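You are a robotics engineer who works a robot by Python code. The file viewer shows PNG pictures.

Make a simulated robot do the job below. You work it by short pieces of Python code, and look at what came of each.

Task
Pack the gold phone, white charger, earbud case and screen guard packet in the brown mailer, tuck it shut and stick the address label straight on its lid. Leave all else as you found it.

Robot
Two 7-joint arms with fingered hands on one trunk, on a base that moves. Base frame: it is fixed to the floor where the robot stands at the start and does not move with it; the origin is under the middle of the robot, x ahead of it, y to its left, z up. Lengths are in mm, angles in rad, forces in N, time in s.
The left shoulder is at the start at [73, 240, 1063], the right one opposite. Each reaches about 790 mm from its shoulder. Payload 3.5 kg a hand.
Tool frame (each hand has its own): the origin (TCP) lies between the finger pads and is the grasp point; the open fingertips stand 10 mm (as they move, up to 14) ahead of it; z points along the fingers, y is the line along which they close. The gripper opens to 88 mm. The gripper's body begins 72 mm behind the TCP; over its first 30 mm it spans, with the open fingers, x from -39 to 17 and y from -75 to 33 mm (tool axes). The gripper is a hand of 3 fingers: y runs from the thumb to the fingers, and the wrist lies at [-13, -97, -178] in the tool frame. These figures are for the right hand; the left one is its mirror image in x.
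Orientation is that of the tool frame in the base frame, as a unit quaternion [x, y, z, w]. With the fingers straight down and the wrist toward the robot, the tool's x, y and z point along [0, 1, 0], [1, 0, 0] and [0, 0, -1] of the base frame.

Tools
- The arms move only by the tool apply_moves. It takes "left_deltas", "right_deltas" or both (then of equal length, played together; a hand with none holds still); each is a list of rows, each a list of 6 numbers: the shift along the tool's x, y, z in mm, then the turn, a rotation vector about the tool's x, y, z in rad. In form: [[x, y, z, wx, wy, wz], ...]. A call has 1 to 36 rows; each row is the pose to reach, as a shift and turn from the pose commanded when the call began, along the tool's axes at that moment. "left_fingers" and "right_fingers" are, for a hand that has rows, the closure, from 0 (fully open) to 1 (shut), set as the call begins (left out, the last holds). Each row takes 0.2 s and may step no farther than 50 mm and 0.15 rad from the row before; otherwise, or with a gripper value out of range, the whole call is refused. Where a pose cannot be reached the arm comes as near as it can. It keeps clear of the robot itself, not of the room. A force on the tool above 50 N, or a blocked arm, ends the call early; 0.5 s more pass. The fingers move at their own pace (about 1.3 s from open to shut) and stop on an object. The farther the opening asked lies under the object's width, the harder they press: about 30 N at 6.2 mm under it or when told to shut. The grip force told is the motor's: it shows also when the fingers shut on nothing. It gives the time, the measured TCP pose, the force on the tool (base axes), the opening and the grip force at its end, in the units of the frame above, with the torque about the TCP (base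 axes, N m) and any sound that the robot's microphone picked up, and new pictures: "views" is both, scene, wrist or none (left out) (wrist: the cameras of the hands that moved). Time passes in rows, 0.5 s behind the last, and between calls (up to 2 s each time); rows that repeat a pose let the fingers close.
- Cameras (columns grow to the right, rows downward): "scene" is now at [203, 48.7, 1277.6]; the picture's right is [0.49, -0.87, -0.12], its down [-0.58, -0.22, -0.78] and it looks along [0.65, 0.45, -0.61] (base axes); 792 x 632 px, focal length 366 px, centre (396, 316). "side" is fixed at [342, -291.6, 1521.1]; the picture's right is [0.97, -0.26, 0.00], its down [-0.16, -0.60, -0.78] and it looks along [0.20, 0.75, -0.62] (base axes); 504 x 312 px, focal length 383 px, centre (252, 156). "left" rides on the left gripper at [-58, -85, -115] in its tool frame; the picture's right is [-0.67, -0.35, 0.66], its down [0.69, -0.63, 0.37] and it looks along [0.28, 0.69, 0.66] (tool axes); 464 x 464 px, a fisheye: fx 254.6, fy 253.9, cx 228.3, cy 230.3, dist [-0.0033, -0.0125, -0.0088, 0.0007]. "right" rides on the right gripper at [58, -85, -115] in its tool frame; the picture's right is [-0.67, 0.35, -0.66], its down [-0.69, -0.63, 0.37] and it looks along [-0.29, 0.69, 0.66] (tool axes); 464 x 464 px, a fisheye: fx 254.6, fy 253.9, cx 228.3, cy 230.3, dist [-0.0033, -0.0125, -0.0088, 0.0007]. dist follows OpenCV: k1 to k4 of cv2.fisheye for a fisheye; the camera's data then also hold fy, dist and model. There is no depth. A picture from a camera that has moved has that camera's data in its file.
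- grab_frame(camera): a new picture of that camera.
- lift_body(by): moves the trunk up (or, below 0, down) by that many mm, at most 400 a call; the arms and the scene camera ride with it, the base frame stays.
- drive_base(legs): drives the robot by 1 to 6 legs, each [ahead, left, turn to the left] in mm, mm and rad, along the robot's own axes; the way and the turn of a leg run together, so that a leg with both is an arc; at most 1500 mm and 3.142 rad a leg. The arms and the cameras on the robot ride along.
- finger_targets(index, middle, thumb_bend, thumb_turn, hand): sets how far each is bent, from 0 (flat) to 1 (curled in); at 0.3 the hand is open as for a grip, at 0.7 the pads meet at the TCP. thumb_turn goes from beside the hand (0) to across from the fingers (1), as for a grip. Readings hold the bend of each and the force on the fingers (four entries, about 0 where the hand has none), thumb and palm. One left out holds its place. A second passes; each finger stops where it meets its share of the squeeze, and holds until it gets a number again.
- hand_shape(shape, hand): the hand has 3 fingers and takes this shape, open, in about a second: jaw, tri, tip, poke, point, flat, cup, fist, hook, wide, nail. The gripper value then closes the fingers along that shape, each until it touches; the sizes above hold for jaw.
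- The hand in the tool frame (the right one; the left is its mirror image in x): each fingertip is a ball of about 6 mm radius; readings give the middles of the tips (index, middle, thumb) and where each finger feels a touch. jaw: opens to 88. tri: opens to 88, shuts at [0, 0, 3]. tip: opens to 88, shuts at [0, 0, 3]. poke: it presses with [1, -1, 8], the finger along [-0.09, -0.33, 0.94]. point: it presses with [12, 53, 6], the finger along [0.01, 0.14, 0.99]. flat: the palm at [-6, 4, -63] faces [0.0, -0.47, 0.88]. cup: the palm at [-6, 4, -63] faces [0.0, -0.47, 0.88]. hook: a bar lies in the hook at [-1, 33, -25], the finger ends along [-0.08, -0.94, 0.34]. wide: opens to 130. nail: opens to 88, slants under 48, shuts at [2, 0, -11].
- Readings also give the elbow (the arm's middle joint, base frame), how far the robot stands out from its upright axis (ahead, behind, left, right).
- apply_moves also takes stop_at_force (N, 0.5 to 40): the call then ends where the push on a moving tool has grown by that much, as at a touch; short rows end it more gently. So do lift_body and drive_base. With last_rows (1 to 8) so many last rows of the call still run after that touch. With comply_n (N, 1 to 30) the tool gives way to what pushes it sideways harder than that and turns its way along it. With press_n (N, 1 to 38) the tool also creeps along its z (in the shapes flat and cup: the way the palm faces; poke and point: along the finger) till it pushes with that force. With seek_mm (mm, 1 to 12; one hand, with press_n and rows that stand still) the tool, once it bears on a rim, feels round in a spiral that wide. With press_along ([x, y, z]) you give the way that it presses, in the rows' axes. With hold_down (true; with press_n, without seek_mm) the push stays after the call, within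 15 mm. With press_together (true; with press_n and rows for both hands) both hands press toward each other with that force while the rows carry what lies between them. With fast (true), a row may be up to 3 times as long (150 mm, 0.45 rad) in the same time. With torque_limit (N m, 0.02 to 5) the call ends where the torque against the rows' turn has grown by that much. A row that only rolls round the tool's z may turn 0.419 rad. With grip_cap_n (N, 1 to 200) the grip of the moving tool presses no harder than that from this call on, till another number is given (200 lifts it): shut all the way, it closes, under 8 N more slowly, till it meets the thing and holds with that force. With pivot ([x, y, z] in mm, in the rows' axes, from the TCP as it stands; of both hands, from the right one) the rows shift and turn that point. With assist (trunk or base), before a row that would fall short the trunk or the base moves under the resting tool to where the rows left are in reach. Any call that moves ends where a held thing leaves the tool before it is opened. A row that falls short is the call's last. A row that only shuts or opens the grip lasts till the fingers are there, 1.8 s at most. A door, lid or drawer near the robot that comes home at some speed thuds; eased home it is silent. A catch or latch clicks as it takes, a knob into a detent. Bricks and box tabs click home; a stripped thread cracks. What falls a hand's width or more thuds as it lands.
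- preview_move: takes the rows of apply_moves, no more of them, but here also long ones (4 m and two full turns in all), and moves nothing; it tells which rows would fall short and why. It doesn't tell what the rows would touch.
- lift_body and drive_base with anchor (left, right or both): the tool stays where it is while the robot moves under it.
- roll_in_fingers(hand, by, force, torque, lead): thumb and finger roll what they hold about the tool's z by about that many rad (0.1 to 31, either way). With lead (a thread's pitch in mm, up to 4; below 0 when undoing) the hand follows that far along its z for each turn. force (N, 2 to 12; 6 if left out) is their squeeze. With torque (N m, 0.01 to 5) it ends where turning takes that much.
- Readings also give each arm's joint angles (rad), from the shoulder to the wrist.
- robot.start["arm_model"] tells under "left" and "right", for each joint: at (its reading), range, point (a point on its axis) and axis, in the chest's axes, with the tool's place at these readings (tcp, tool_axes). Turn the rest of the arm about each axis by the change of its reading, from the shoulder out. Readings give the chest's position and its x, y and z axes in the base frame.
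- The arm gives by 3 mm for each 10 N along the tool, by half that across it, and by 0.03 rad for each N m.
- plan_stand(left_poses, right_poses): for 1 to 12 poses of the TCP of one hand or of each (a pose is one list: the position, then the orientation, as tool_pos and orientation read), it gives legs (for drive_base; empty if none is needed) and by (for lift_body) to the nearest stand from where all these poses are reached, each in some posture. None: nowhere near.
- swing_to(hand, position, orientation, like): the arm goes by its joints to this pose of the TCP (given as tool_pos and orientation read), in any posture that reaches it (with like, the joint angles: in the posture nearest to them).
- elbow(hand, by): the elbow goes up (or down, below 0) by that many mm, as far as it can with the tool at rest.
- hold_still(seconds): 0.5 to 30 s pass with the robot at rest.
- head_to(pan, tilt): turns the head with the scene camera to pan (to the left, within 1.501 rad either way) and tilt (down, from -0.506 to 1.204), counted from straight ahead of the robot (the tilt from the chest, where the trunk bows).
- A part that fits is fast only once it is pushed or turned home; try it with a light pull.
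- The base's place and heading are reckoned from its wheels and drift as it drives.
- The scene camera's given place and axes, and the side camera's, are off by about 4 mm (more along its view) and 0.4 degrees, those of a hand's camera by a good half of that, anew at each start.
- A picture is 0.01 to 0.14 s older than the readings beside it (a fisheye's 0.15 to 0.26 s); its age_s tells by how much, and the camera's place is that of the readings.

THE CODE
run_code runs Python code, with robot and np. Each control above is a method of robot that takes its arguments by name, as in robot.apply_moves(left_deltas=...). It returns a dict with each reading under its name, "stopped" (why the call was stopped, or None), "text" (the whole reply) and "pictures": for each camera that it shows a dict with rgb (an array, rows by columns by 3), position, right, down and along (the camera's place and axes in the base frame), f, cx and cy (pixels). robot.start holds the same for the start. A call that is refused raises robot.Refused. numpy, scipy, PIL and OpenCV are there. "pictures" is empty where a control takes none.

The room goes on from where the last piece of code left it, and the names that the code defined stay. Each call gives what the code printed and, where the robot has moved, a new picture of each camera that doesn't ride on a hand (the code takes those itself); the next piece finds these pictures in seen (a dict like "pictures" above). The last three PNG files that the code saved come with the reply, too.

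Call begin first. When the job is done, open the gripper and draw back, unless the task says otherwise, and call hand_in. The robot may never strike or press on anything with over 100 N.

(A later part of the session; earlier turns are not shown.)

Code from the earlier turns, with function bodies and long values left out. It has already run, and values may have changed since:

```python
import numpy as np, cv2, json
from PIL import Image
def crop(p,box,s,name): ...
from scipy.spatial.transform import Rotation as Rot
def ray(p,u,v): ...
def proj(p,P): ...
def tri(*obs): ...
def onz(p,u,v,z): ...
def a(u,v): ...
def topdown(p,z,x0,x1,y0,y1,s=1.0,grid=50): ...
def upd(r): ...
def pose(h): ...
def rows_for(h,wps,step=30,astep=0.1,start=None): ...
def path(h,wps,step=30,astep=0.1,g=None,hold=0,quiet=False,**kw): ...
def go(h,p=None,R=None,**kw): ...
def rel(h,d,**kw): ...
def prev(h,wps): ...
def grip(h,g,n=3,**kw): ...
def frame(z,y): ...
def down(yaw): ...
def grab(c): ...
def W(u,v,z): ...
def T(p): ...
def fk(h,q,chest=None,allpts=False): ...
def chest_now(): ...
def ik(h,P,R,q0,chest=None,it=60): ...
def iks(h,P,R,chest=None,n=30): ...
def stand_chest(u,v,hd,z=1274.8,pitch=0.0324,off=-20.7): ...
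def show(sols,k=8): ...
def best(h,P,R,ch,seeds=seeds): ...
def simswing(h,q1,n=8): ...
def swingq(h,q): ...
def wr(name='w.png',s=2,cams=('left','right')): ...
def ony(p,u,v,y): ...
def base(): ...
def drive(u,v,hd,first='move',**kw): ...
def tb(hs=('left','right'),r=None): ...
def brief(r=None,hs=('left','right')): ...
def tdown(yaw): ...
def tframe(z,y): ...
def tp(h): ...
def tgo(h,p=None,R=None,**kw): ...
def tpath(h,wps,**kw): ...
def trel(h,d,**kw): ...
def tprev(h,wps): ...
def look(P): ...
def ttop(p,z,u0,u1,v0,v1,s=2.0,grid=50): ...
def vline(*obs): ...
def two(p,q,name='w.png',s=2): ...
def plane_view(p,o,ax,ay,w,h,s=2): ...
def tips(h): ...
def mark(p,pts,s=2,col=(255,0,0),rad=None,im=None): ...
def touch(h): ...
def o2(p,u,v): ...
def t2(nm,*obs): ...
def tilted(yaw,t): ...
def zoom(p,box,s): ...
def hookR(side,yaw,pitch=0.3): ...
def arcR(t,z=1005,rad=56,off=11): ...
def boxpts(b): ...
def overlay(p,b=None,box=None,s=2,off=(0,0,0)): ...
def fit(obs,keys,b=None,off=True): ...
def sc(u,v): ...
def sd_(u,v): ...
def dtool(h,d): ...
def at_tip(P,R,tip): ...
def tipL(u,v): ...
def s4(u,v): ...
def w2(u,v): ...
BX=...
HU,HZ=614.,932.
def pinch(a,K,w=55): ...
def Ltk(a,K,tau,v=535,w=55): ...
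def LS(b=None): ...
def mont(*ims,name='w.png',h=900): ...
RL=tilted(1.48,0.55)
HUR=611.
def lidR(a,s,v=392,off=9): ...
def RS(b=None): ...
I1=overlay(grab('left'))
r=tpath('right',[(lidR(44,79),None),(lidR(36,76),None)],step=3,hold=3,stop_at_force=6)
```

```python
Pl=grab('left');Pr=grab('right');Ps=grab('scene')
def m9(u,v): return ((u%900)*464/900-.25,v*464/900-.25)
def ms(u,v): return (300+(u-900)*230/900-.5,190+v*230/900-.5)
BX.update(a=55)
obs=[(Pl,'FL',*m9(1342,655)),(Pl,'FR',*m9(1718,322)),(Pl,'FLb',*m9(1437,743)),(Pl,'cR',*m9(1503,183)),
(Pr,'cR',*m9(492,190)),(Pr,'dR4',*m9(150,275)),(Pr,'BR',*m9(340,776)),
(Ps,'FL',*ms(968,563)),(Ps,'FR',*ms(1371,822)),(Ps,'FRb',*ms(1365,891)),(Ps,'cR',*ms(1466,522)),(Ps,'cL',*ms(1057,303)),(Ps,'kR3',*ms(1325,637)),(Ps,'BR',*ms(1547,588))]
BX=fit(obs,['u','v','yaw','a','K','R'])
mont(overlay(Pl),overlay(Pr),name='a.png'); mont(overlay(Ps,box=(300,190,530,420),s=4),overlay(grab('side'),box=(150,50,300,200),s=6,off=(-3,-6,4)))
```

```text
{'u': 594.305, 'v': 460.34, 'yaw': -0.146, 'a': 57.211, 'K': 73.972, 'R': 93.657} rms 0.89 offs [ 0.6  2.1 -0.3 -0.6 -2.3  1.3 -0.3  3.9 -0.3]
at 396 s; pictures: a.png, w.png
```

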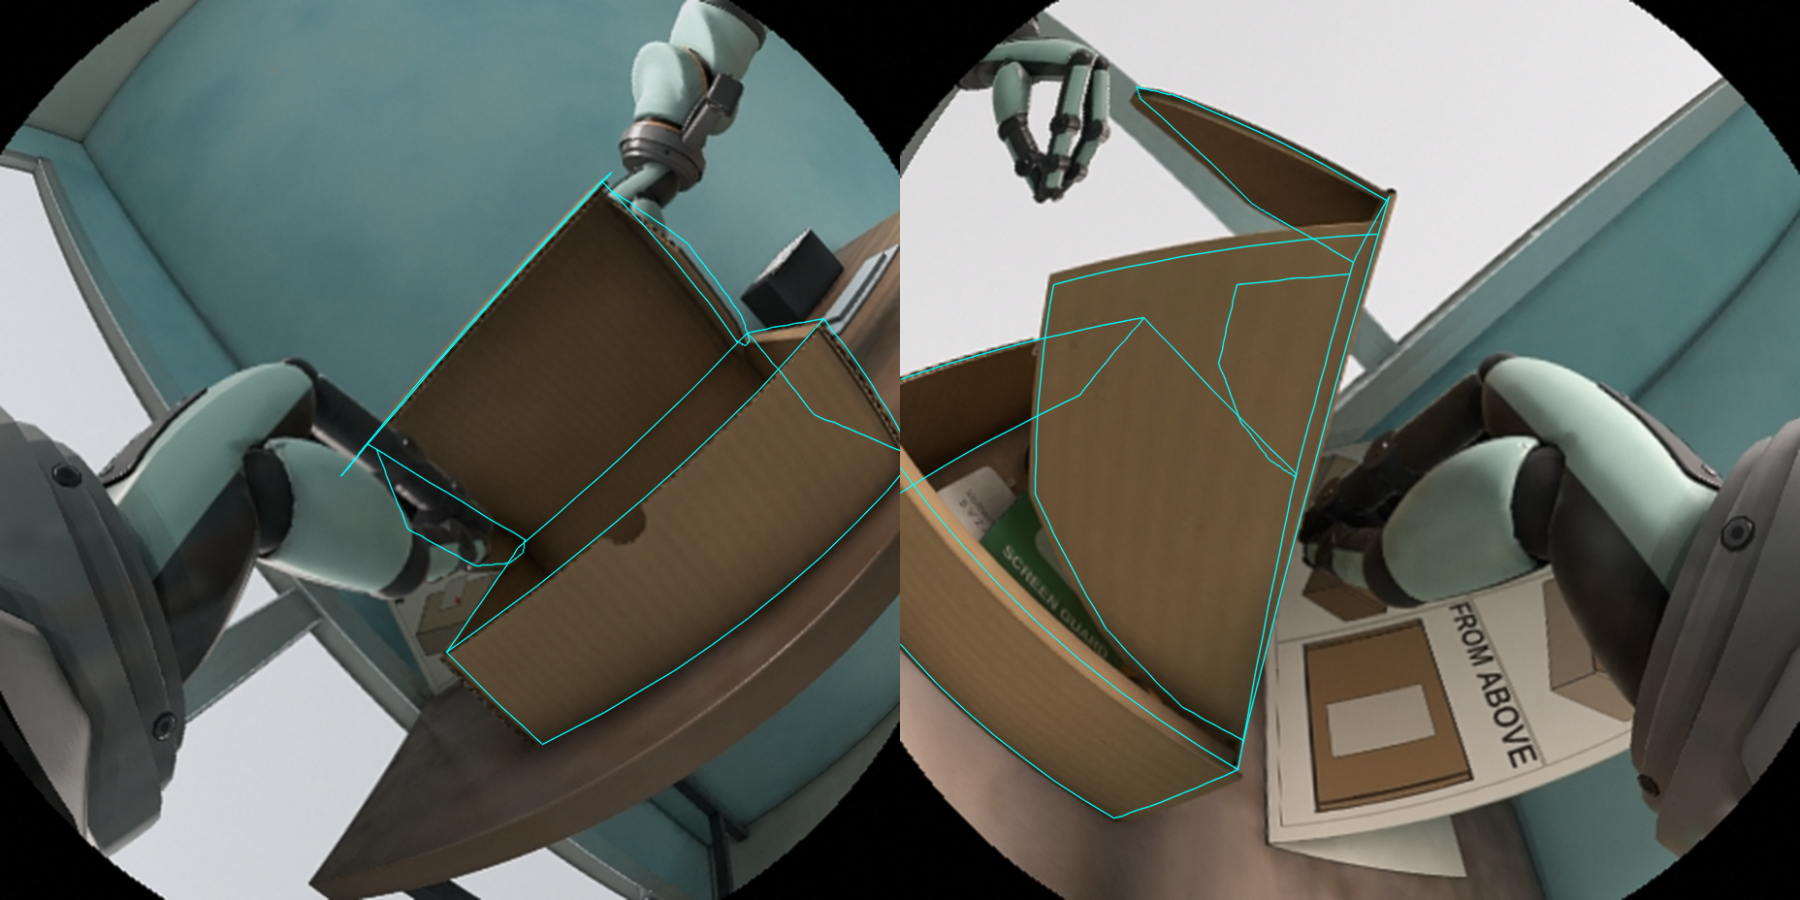

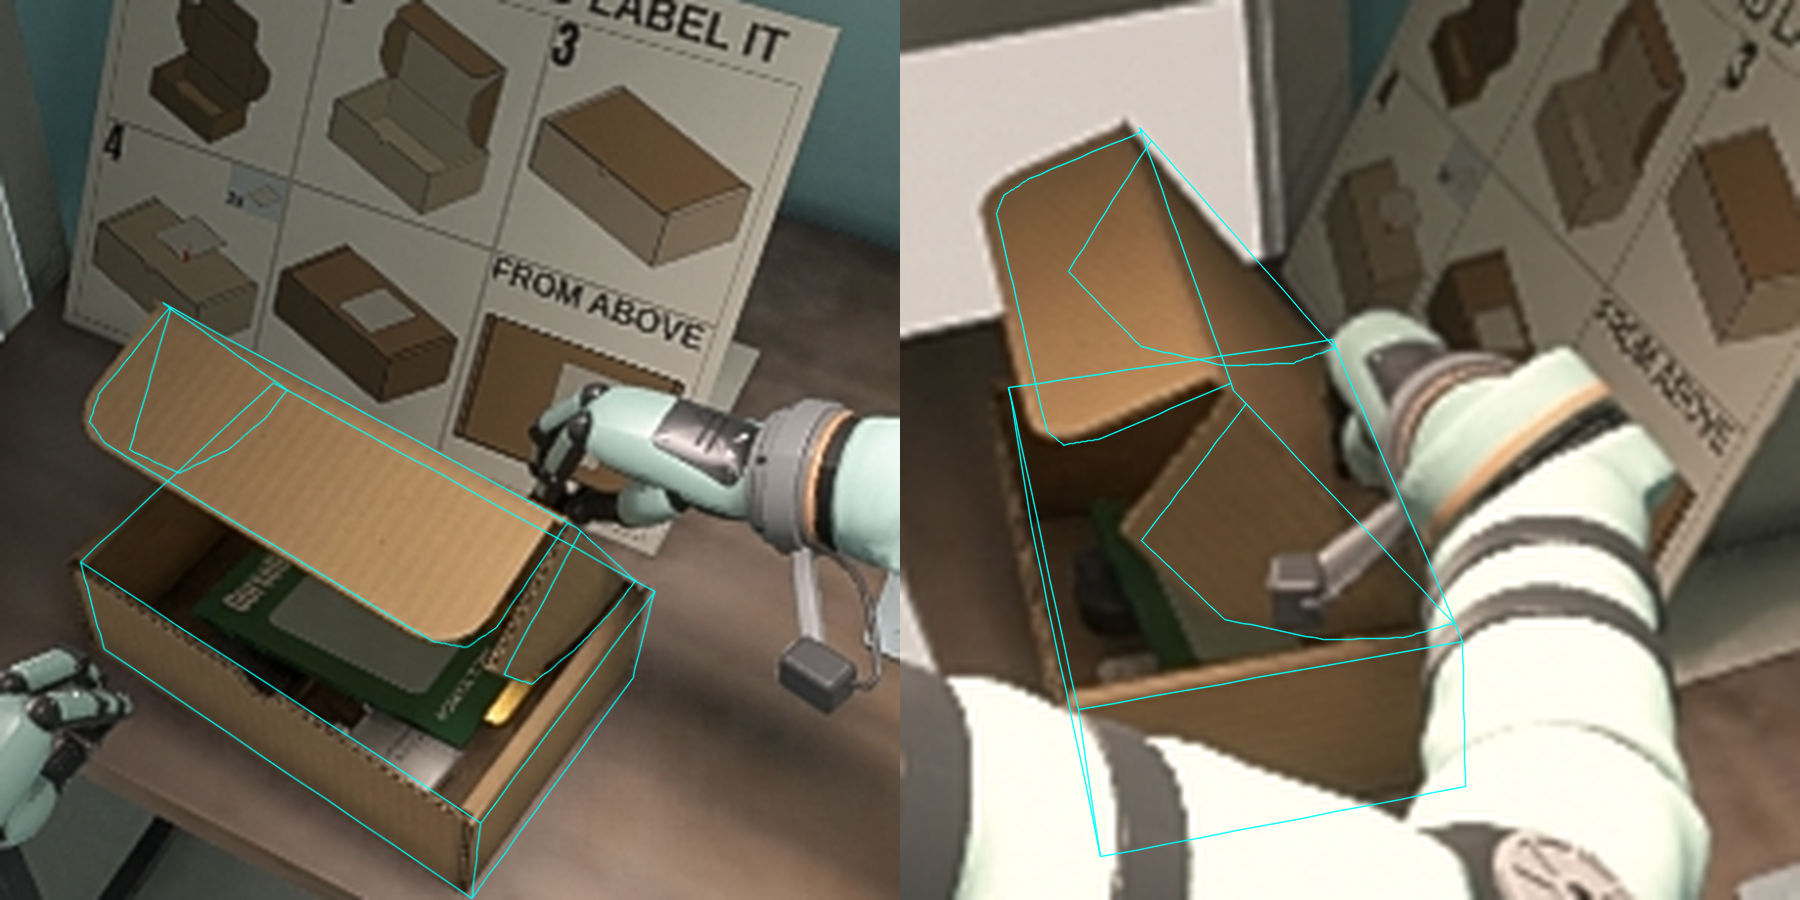

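```python
pl=grab('left');pr=grab('right');ps=grab('scene');pd=grab('side')
mont(overlay(pl),overlay(pr),name='a.png')
mont(overlay(ps,box=(300,190,530,420),s=4),overlay(pd,box=(150,0,320,170),s=5,off=(-3,-6,4)),name='b.png')
Image.fromarray(ps['rgb']).save('c.png')
tb()
for k,v in boxpts(BX).items(): print(k,np.round(v,1))
```

```text
L T [372.7 518.8 974.7] y [0.62, -0.02, 0.79] z [0.78, -0.02, -0.62] F [0.3 0.2 0.1] w 0.0 gf 12.0 ff [0.0, 0.0, 0.0, 0.0, 0.0, 0.0] elb [-114.8  533.2 1049.7] q [-0.4, 0.41, -0.29, 2.06, -0.83, 0.02, 1.1]
R T [560.7 390.9 988.4] y [0.08, 0.85, 0.52] z [0.05, 0.52, -0.85] F [2.4 0.3 3. ] w 0.1 gf 12.1 ff [0.0, 0.0, 0.1, 0.0, 0.1, 0.0] elb [ 421.4  -33.9 1143.4] q [0.81, 0.57, -1.0, 1.39, -1.41, 0.45, 2.08]
FL [457.3 604.3 932. ]
FLb [457.3 604.3 852. ]
BL [612.1 581.5 932. ]
BLb [612.1 581.5 852. ]
hL [610.6 571.1 932. ]
cL [ 528.6  583.2 1060.6]
dL0 [609.5 571.3 933.7]
dL1 [588.5 573.2 929.6]
dL2 [555.7 576.4 934.6]
dL3 [517.1 580.7 952.4]
dL4 [488.7 584.9 997. ]
dL5 [ 532.9  582.6 1053.9]
kL0 [ 528.   578.8 1060.6]
kL1 [ 477.8  586.1 1045.3]
kL2 [ 464.6  582.5 1041.6]
kL3 [ 458.   570.3 1040.1]
FR [421.6 361.9 932. ]
FRb [421.6 361.9 852. ]
BR [576.5 339.1 932. ]
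BRb [576.5 339.1 852. ]
hR [578.  349.5 932. ]
cR [ 496.   361.6 1060.6]
dR0 [576.9 349.7 933.7]
dR1 [556.2 354.  929.6]
dR2 [523.9 360.4 934.6]
dR3 [485.8 367.5 952.4]
dR4 [457.4 371.7 997. ]
dR5 [ 500.3  361.  1053.9]
kR0 [ 496.7  366.  1060.6]
kR1 [ 446.5  373.4 1045.3]
kR2 [ 435.   380.7 1041.6]
kR3 [ 432.1  394.2 1040.1]
at 396 s; pictures: a.png, b.png, c.png
```

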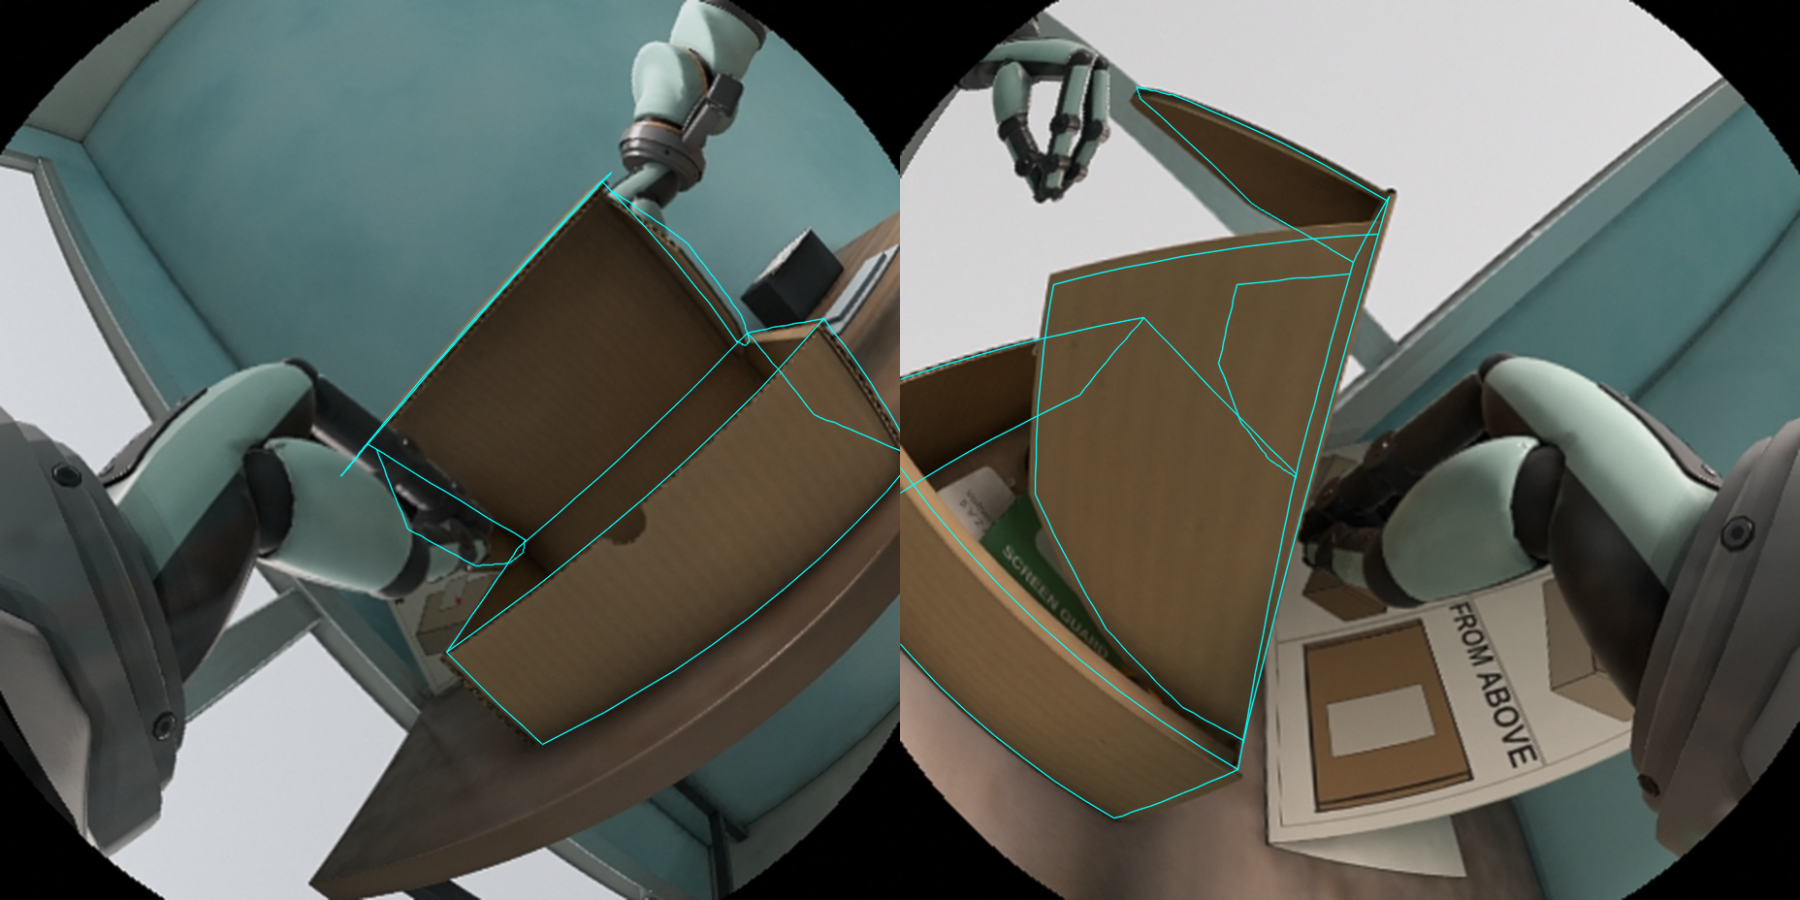

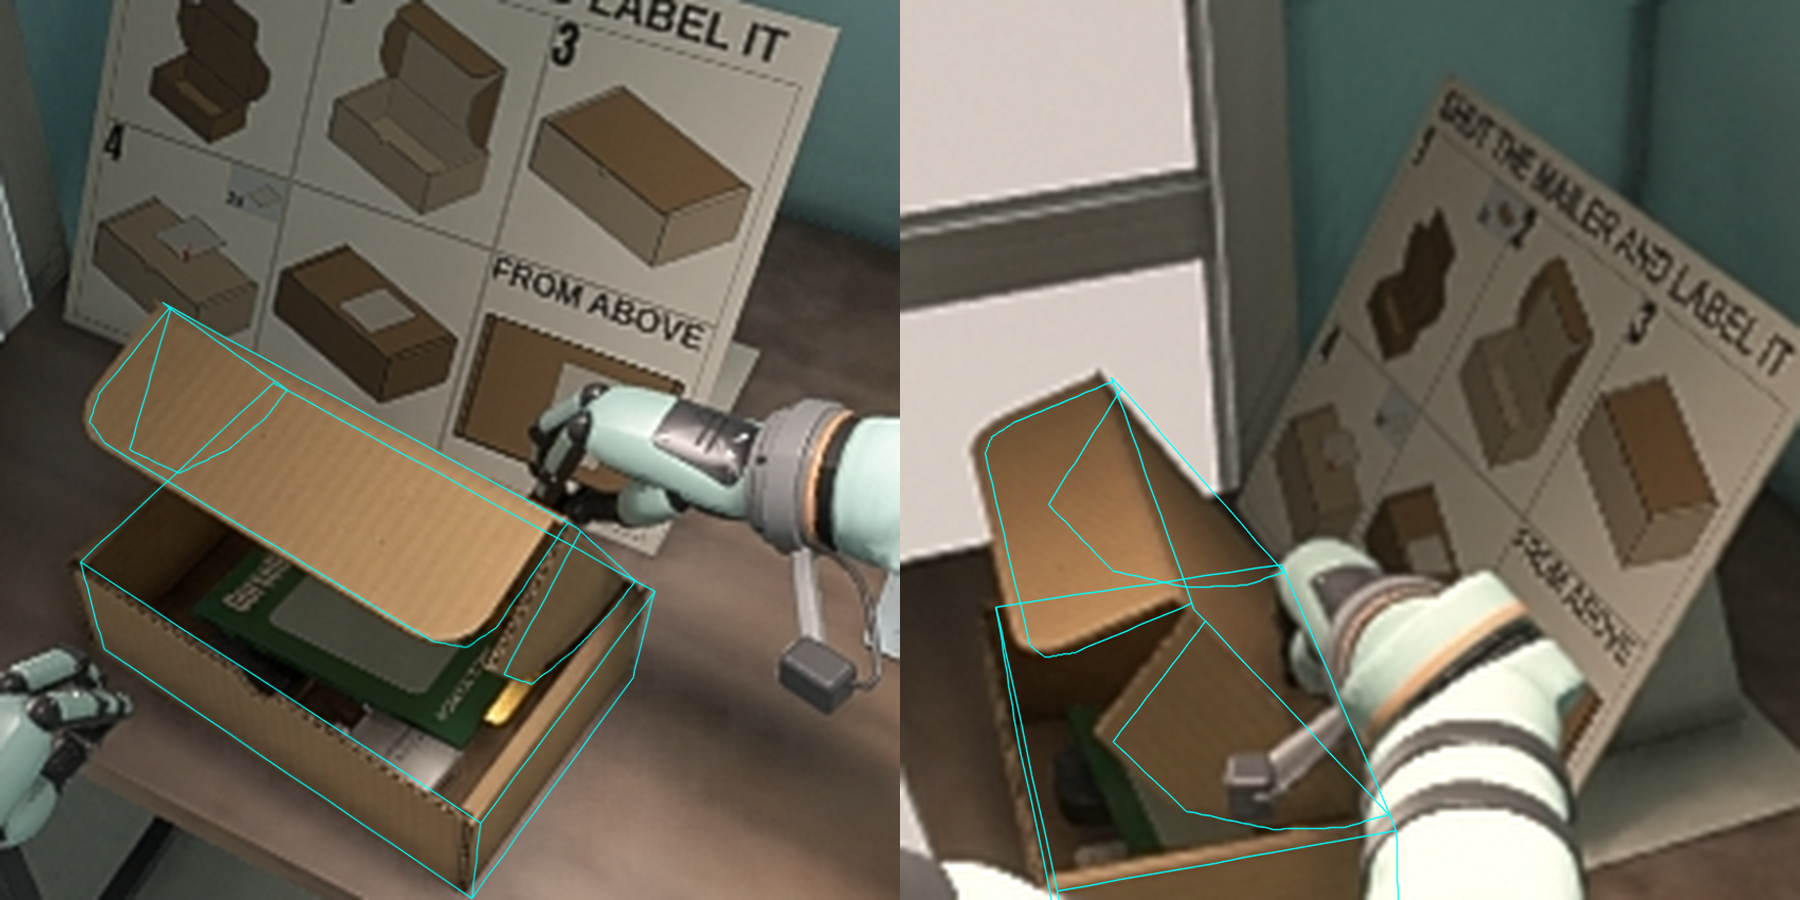

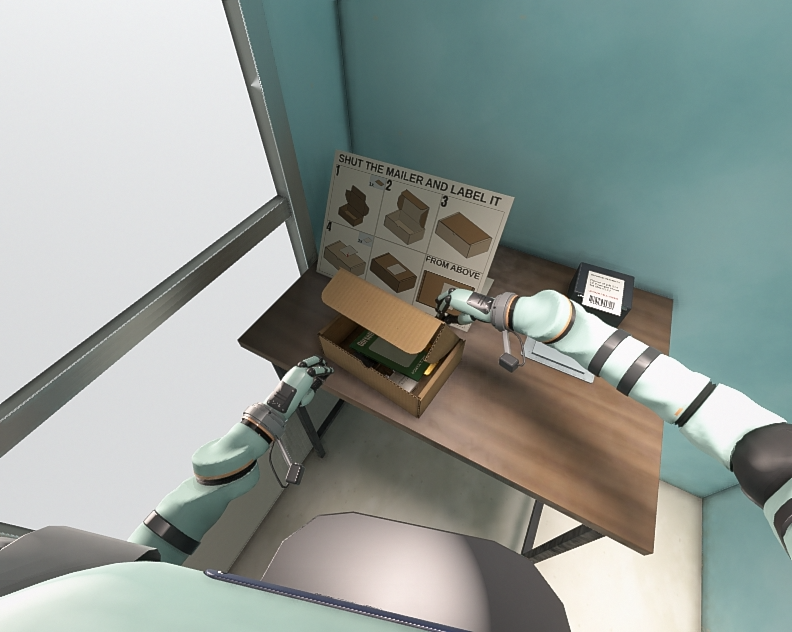

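```python
def BP(x,y,z,b=None):
    b=b or BX; return np.array([b['u'],b['v'],b['z']])+Rot.from_rotvec([0,0,b['yaw']]).apply([x,y,z])
def toB(p,b=None):
    b=b or BX; return Rot.from_rotvec([0,0,b['yaw']]).inv().apply(np.asarray(p,float)-np.array([b['u'],b['v'],b['z']]))
def onlid(a,s,y,off,b=None):
    a=np.radians(a); return BP(-s*np.cos(a)+off*np.sin(a),y,s*np.sin(a)+off*np.cos(a),b)
def ontuck(a,K,w,y,off,b=None):
    a_=np.radians(a); f=np.radians(K-a)
    return BP(-153*np.cos(a_)-w*np.cos(f)-off*np.sin(f),y,153*np.sin(a_)-w*np.sin(f)+off*np.cos(f),b)
def LT(a,K,yaw=-0.35): return tilted(yaw,0.6+(K-a-17)/69*0.5)
print(toB(tp('right')),toB(tp('left')))
YL=-52
wps=[(BP(-228,10,140),tilted(-0.15,0.8)),(BP(-200,YL,155),LT(57,74)),(ontuck(57,74,50,YL,30),LT(57,74))]
print(tprev('left',wps+[(ontuck(57,112,50,YL,10),LT(57,112)),(ontuck(23,112,50,YL,10),LT(23,112))]))
```

```text
[-23.1 -73.6  56.4] [-227.8   25.6   42.7]
every row is in reach
left fingertips at the last pose, as now bent (base frame): [[364.0, 492.0, 943.0], [363.0, 505.0, 941.0], [360.0, 496.0, 938.0]]
{'stopped': None, 'text': 'every row is in reach\nleft fingertips at the last pose, as now bent (base frame): [[364.0, 492.0, 943.0], [363.0, 505.0, 941.0], [360.0, 496.0, 938.0]]', 'every row is in reach': '', 'left fingertips at the last pose, as now bent (base frame)': [[364.0, 492.0, 943.0], [363.0, 505.0, 941.0], [360.0, 496.0, 938.0]], 'pictures': {}}
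at 396 s; pictures: scene, side
```

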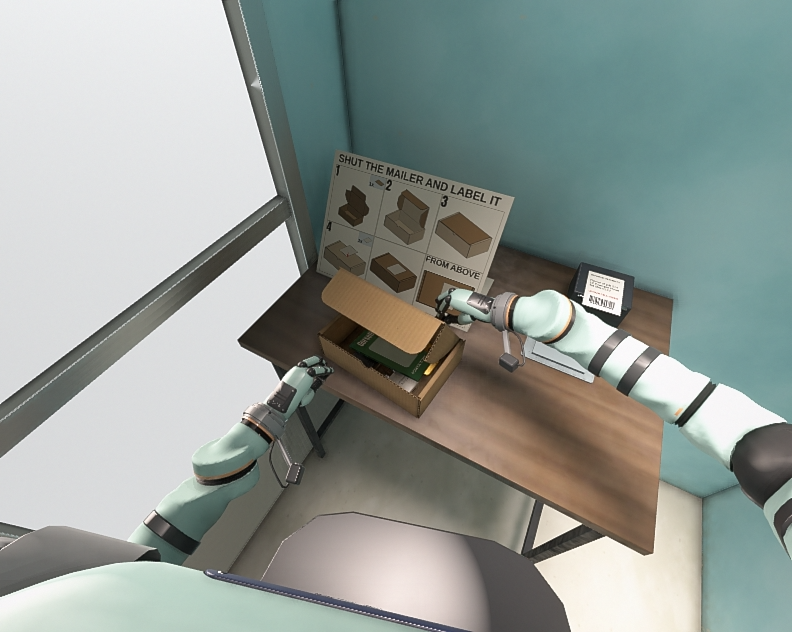

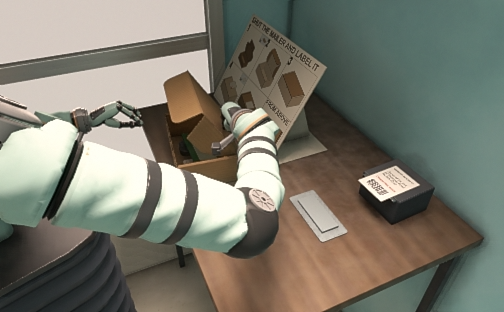

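```python
r=tpath('left',wps,step=22); tb()
pl=grab('left');pr=grab('right')
mont(overlay(pl),overlay(pr),name='a.png')
```

```text
L T [ 447.8  430.5 1073.6] y [0.78, -0.28, 0.56] z [0.53, -0.19, -0.83] F [-0.2  0.8  0. ] w 0.0 gf 4.9 ff [0.0, 0.1, 0.0, 0.1, 0.0, 0.1] elb [  87.   710.8 1150. ] q [0.47, 0.94, -0.86, 2.29, 0.28, -0.82, 1.16]
L T [ 447.8  430.5 1073.6] y [0.78, -0.28, 0.56] z [0.53, -0.19, -0.83] F [-0.2  0.8  0. ] w 0.0 gf 4.9 ff [0.0, 0.1, 0.0, 0.1, 0.0, 0.1] elb [  87.   710.8 1150. ] q [0.47, 0.94, -0.86, 2.29, 0.28, -0.82, 1.16]
R T [561.  391.4 987.9] y [0.08, 0.85, 0.52] z [0.06, 0.52, -0.85] F [1.1 0.2 0.9] w 0.1 gf 11.7 ff [0.0, 0.0, 0.0, 0.1, 0.1, 0.1] elb [ 421.4  -33.9 1143.4] q [0.8, 0.57, -1.0, 1.38, -1.41, 0.45, 2.08]
at 399 s; pictures: scene, side, a.png
```

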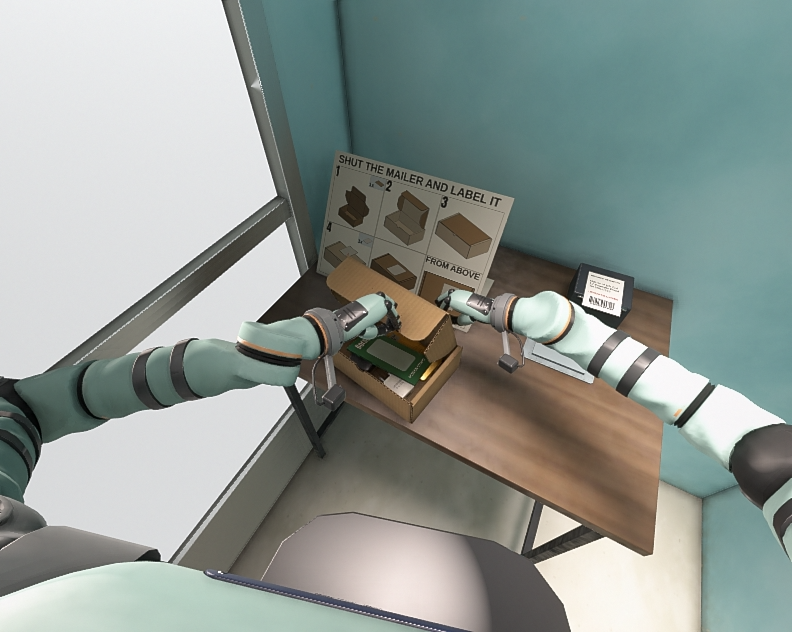

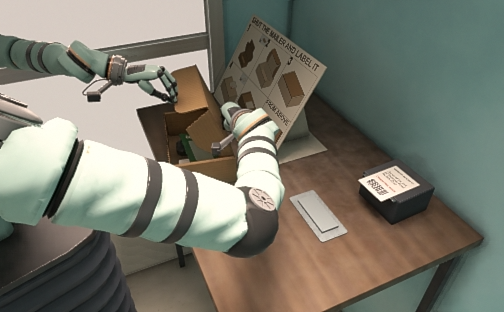

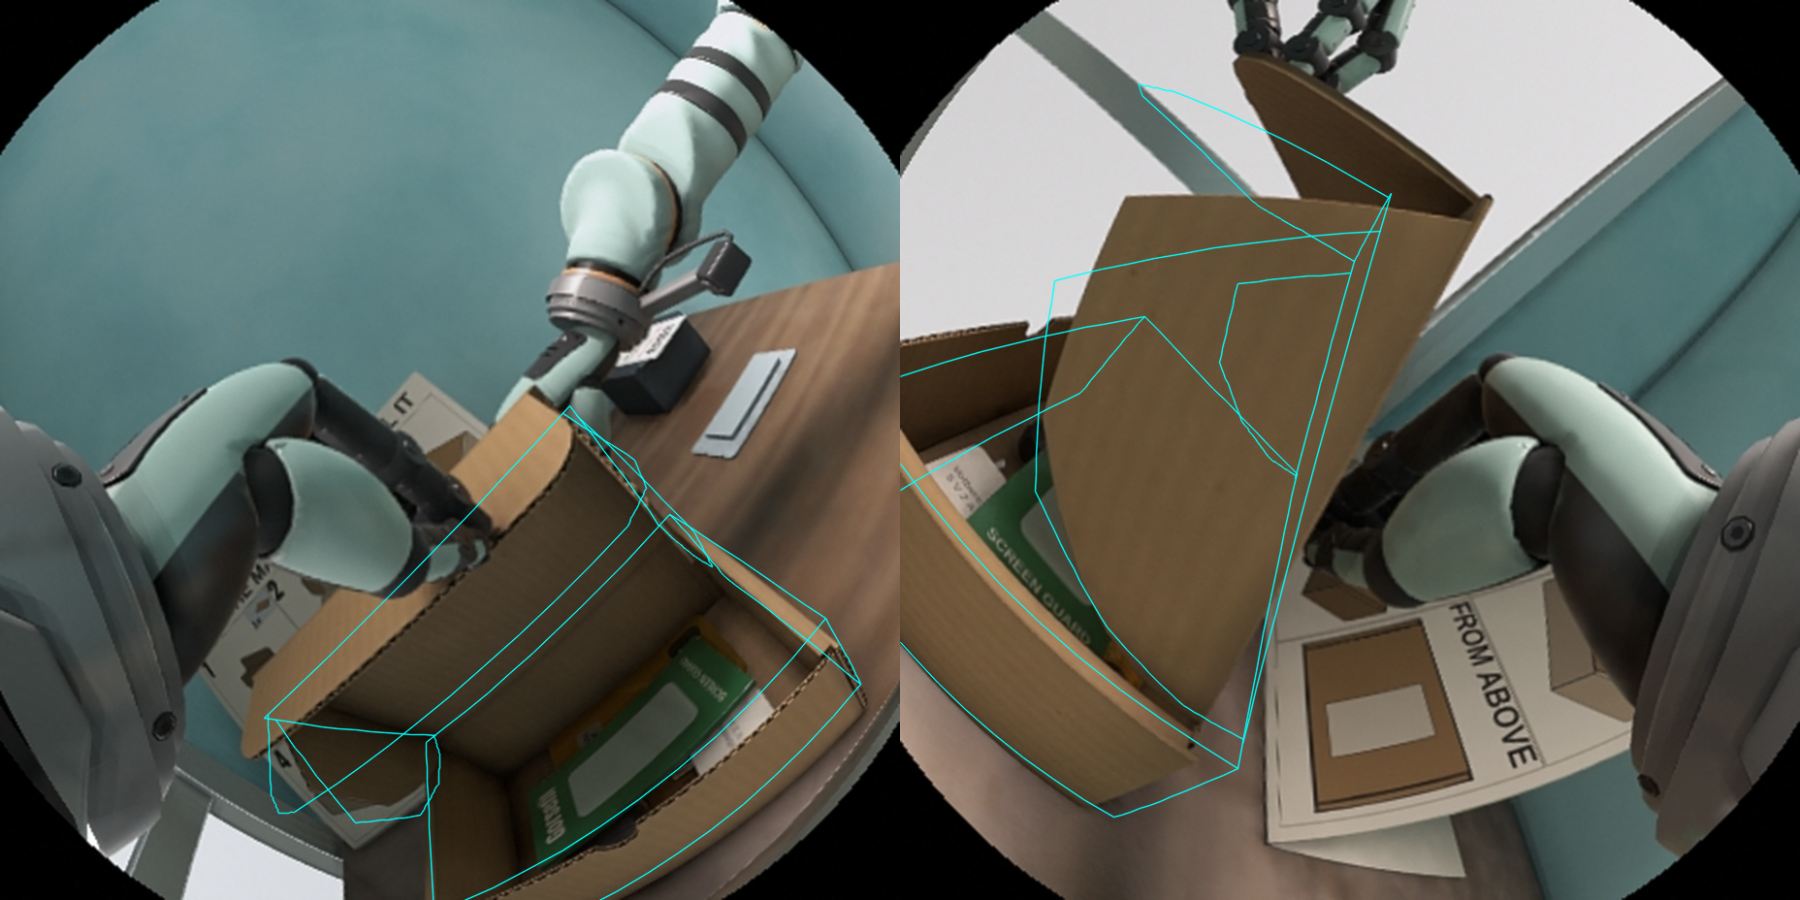

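```python
obs=[(pl,'FR',*m9(836,650)),(pl,'cR',*m9(535,389)),(pl,'FRb',*m9(866,706)),(pl,'kL3',*m9(258,755)),(pl,'kR3',*m9(570,452)),(pl,'hL',*m9(425,735)),
     (pr,'BR',*m9(1192,745)),(pr,'cR',*m9(1486,198)),(pr,'dR4',*m9(1127,196)),(pr,'BRb',*m9(1092,800)),(pr,'kR3',*m9(1238,66))]
B2=fit(obs,['u','v','yaw','a','K','R'])
mont(overlay(pl,B2),overlay(pr,B2),name='a.png')
print(toB(tp('right'),B2),toB(tp('left'),B2)); print(boxpts(B2)['FR'])
```

```text
{'u': 583.679, 'v': 460.133, 'yaw': -0.184, 'a': 69.115, 'K': 78.555, 'R': 91.156} rms 3.31 offs [ 0.5 -0.9  0.6 -0.5  0.9  0.6]
[ -9.7 -71.7  55.9] [-128.2  -54.   141.6]
[407.4 368.3 932. ]
at 399 s; pictures: a.png
```

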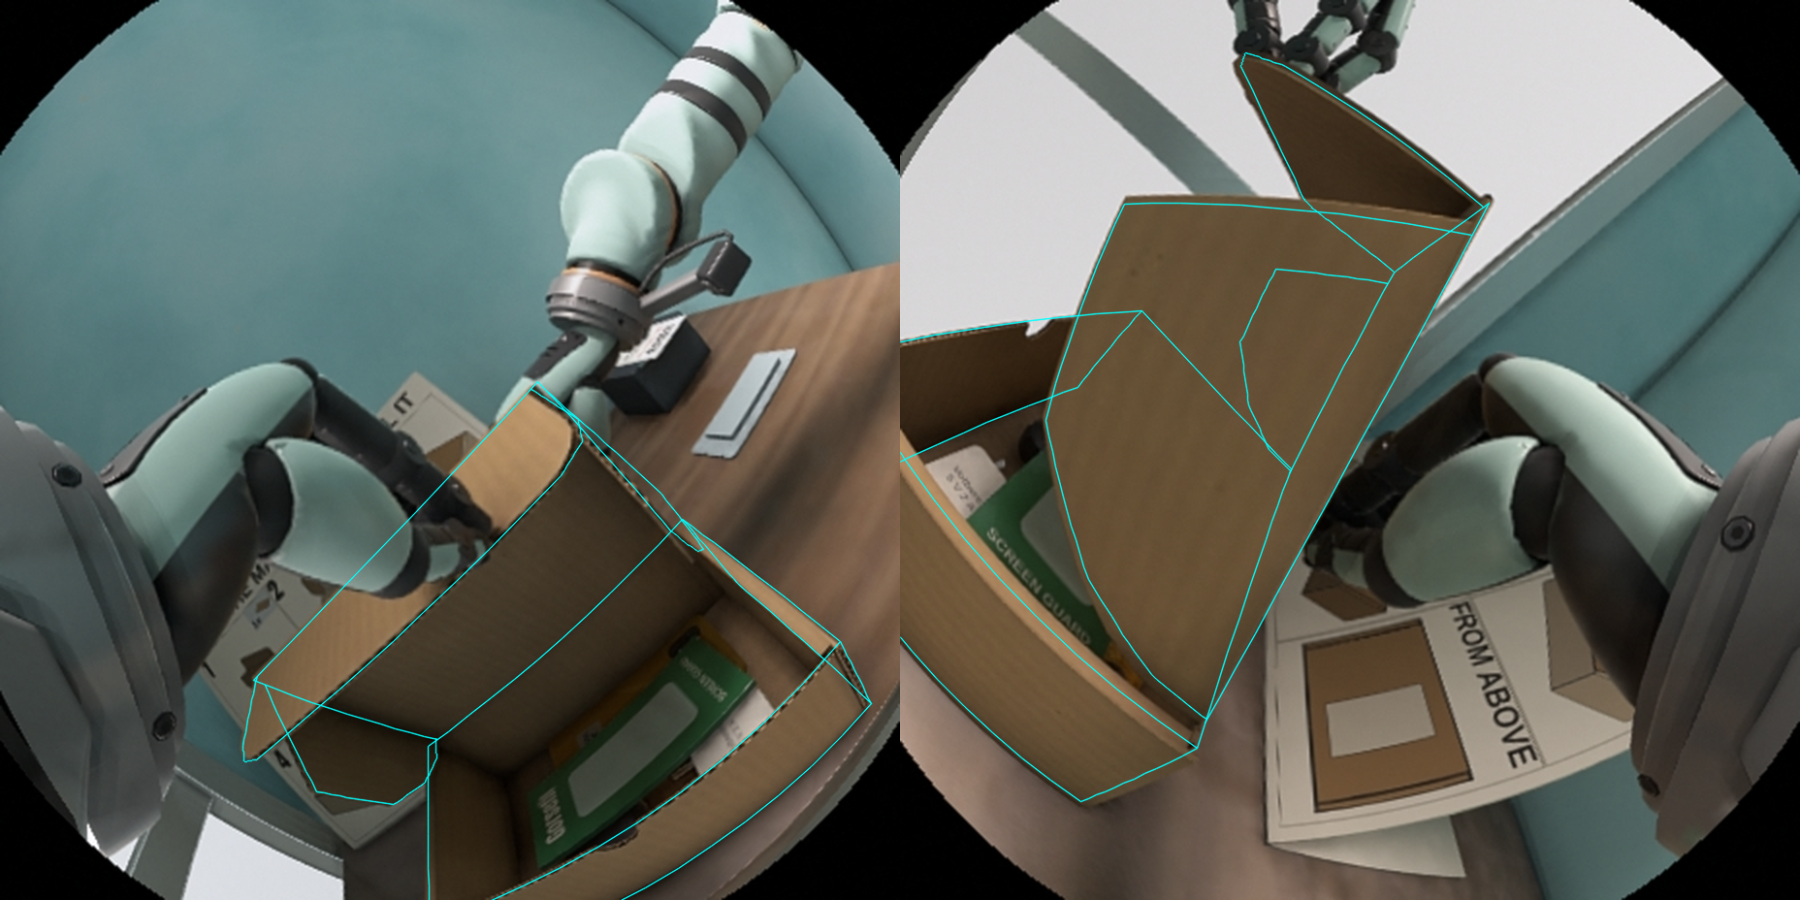

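```python
BX=B2
def LT(a,K,yaw=-0.35): return tilted(yaw,0.6+max(K-a-17,0)/69*0.5)
YL=-54
a=69.1
wps=[(ontuck(a,78.5,70,YL,14),LT(a,78.5),2),(ontuck(a,78.5,52,YL,13),LT(a,78.5),3)]+[(ontuck(a,K,51,YL,10),LT(a,K),2) for K in (82,88,94,100)]
r=tpath('left',wps,hold=2); tb()
pl=grab('left');pr=grab('right')
b=dict(BX,K=100)
mont(overlay(pl,b),overlay(pr,b),name='a.png')
```

```text
L T [ 470.9  425.5 1058. ] y [0.72, -0.27, 0.64] z [0.6, -0.22, -0.77] F [-1.6 -0.3  2.4] w 0.0 gf 12.0 ff [0.0, 0.1, 0.0, 0.0, 0.0, 0.0] elb [  81.5  692.8 1124.1] q [0.41, 0.84, -0.83, 2.15, 0.1, -0.64, 1.1]
L T [ 470.9  425.5 1058. ] y [0.72, -0.27, 0.64] z [0.6, -0.22, -0.77] F [-1.6 -0.3  2.4] w 0.0 gf 12.0 ff [0.0, 0.1, 0.0, 0.0, 0.0, 0.0] elb [  81.5  692.8 1124.1] q [0.41, 0.84, -0.83, 2.15, 0.1, -0.64, 1.1]
R T [559.1 392.3 987.9] y [0.08, 0.85, 0.52] z [0.05, 0.52, -0.86] F [ 0.9  0.4 -0.5] w 0.1 gf 11.9 ff [0.1, 0.1, 0.1, 0.1, 0.0, 0.0] elb [ 419.4  -34.2 1144.5] q [0.8, 0.57, -1.0, 1.38, -1.41, 0.45, 2.07]
at 402 s; pictures: scene, side, a.png
```

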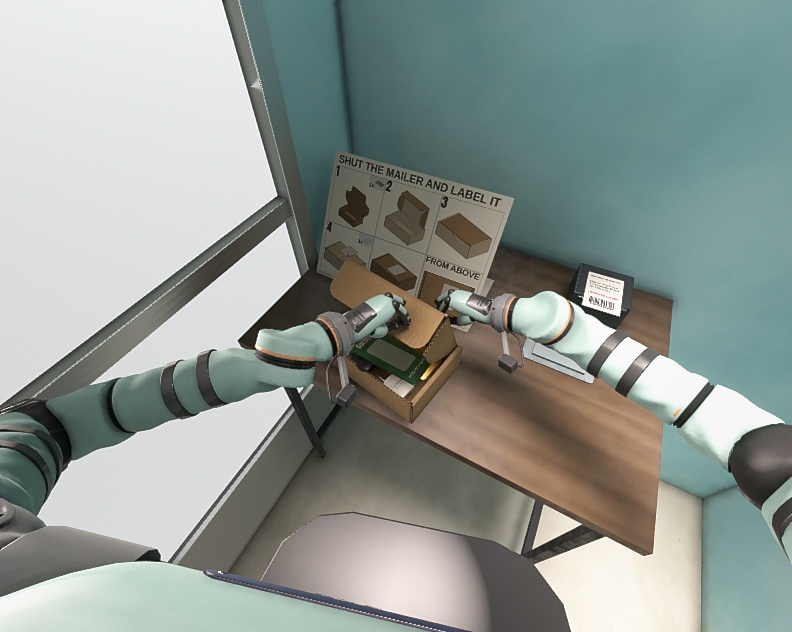

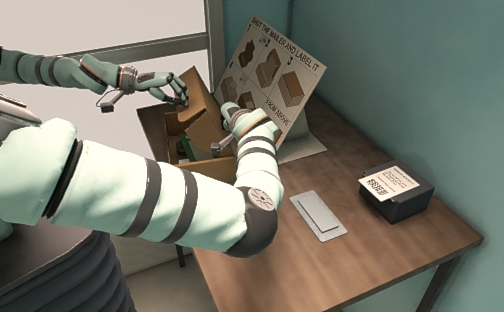

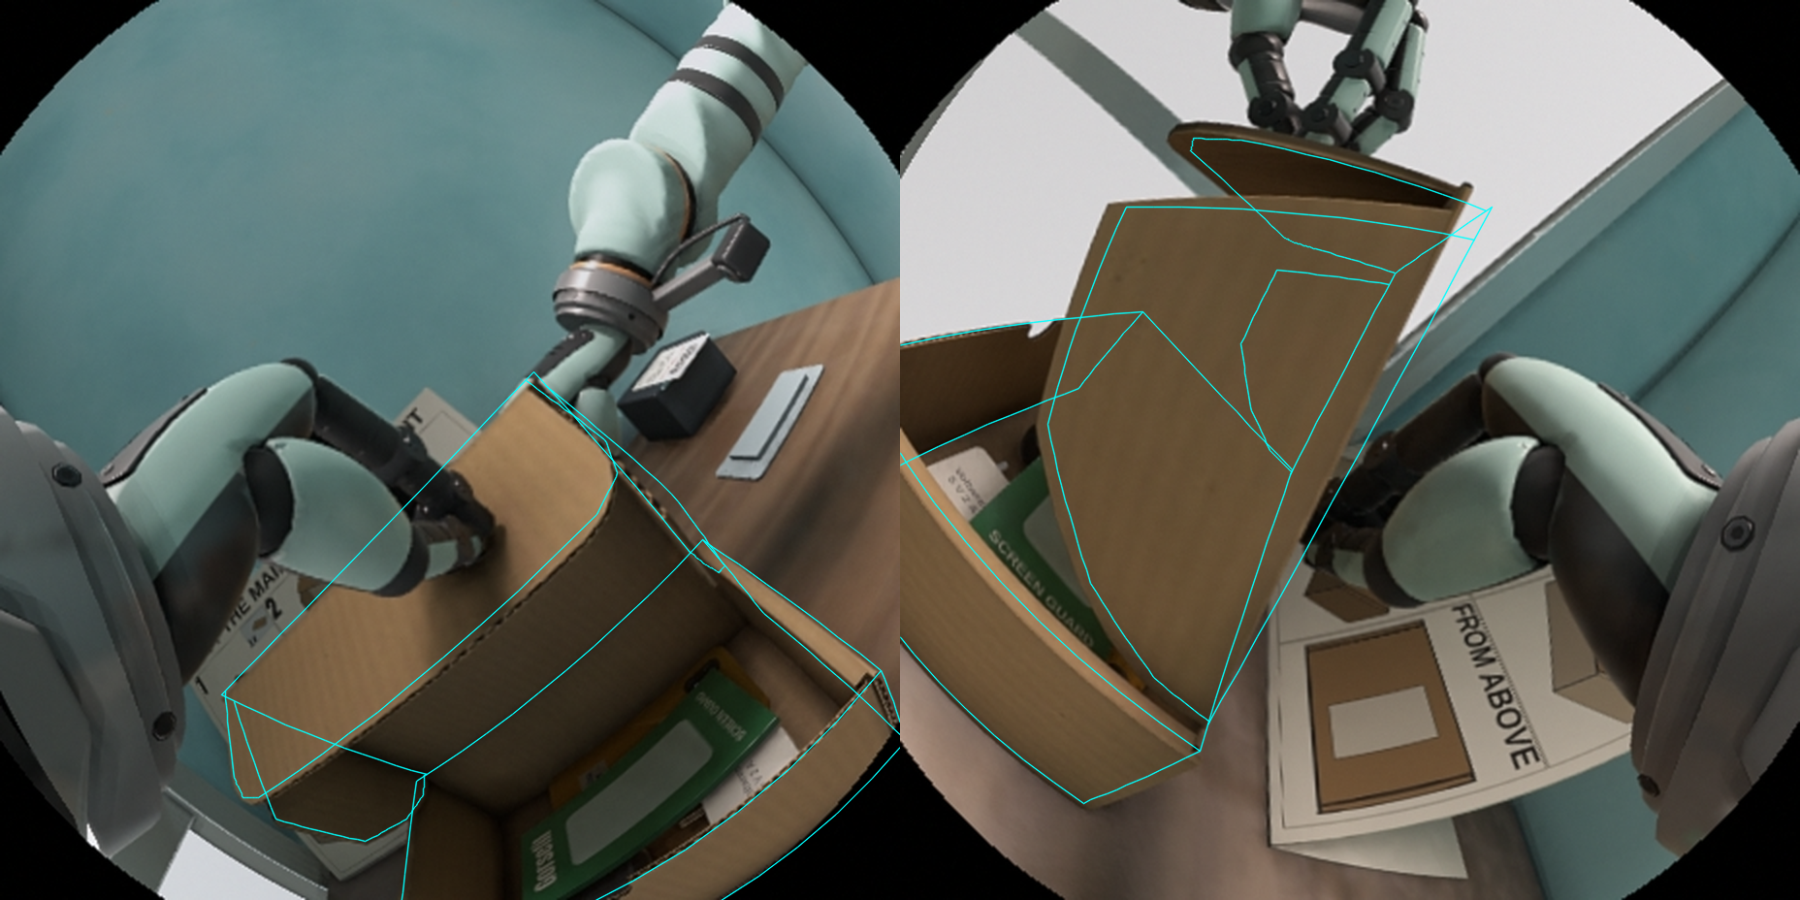

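```python
def both(lw,rw,hold=2,**kw):
    L=rows_for('left',[(W(*w[0]),w[1],w[2]) for w in lw]); R=rows_for('right',[(W(*w[0]),w[1],w[2]) for w in rw])
    assert len(L)==len(R),(len(L),len(R))
    L+=[L[-1]]*hold; R+=[R[-1]]*hold
    r=upd(robot.apply_moves(left_deltas=L,right_deltas=R,**kw)); tb(); print('meanF',[T(r[h+'_mean force']) if h+'_mean force' in r else None for h in ('left','right')]); return r
RL=tilted(1.48,0.55)
YR=-71
sch=[(68,102,62),(66,104,66),(63,107,68),(60,109,68),(57,111,68),(54,112,68),(51,112,68),(48,112,68),(45,112,68)]
lw=[(ontuck(a,K,50,YL,10),LT(a,K),2) for a,K,s in sch]
rw=[(onlid(a,s,YR,11),RL,2) for a,K,s in sch]
r=both(lw,rw,hold=3)
pl=grab('left');pr=grab('right')
b=dict(BX,K=112,a=45)
mont(overlay(pl,b),overlay(pr,b),name='a.png')
```

```text
L T [438.7 432.4 997.3] y [0.53, -0.2, 0.82] z [0.77, -0.28, -0.57] F [-3.6  1.6  0.8] w 0.0 gf 11.6 ff [0.0, 0.1, 0.1, 0.1, 0.1, 0.0] elb [ -22.3  590.9 1040. ] q [-0.06, 0.52, -0.54, 1.94, -0.52, 0.04, 0.89]
R T [533.3 395.7 986.1] y [0.08, 0.85, 0.53] z [0.05, 0.53, -0.85] F [ 2.7 -0.1  2.3] w 0.1 gf 11.8 ff [0.0, 0.0, 0.0, 0.0, 0.1, 0.0] elb [ 421.2  -38.8 1145.9] q [0.81, 0.6, -1.08, 1.48, -1.49, 0.36, 2.24]
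meanF [array([-2.5,  1. ,  1.6]), array([2.9, 0.2, 1.3])]
at 406 s; pictures: scene, side, a.png
```

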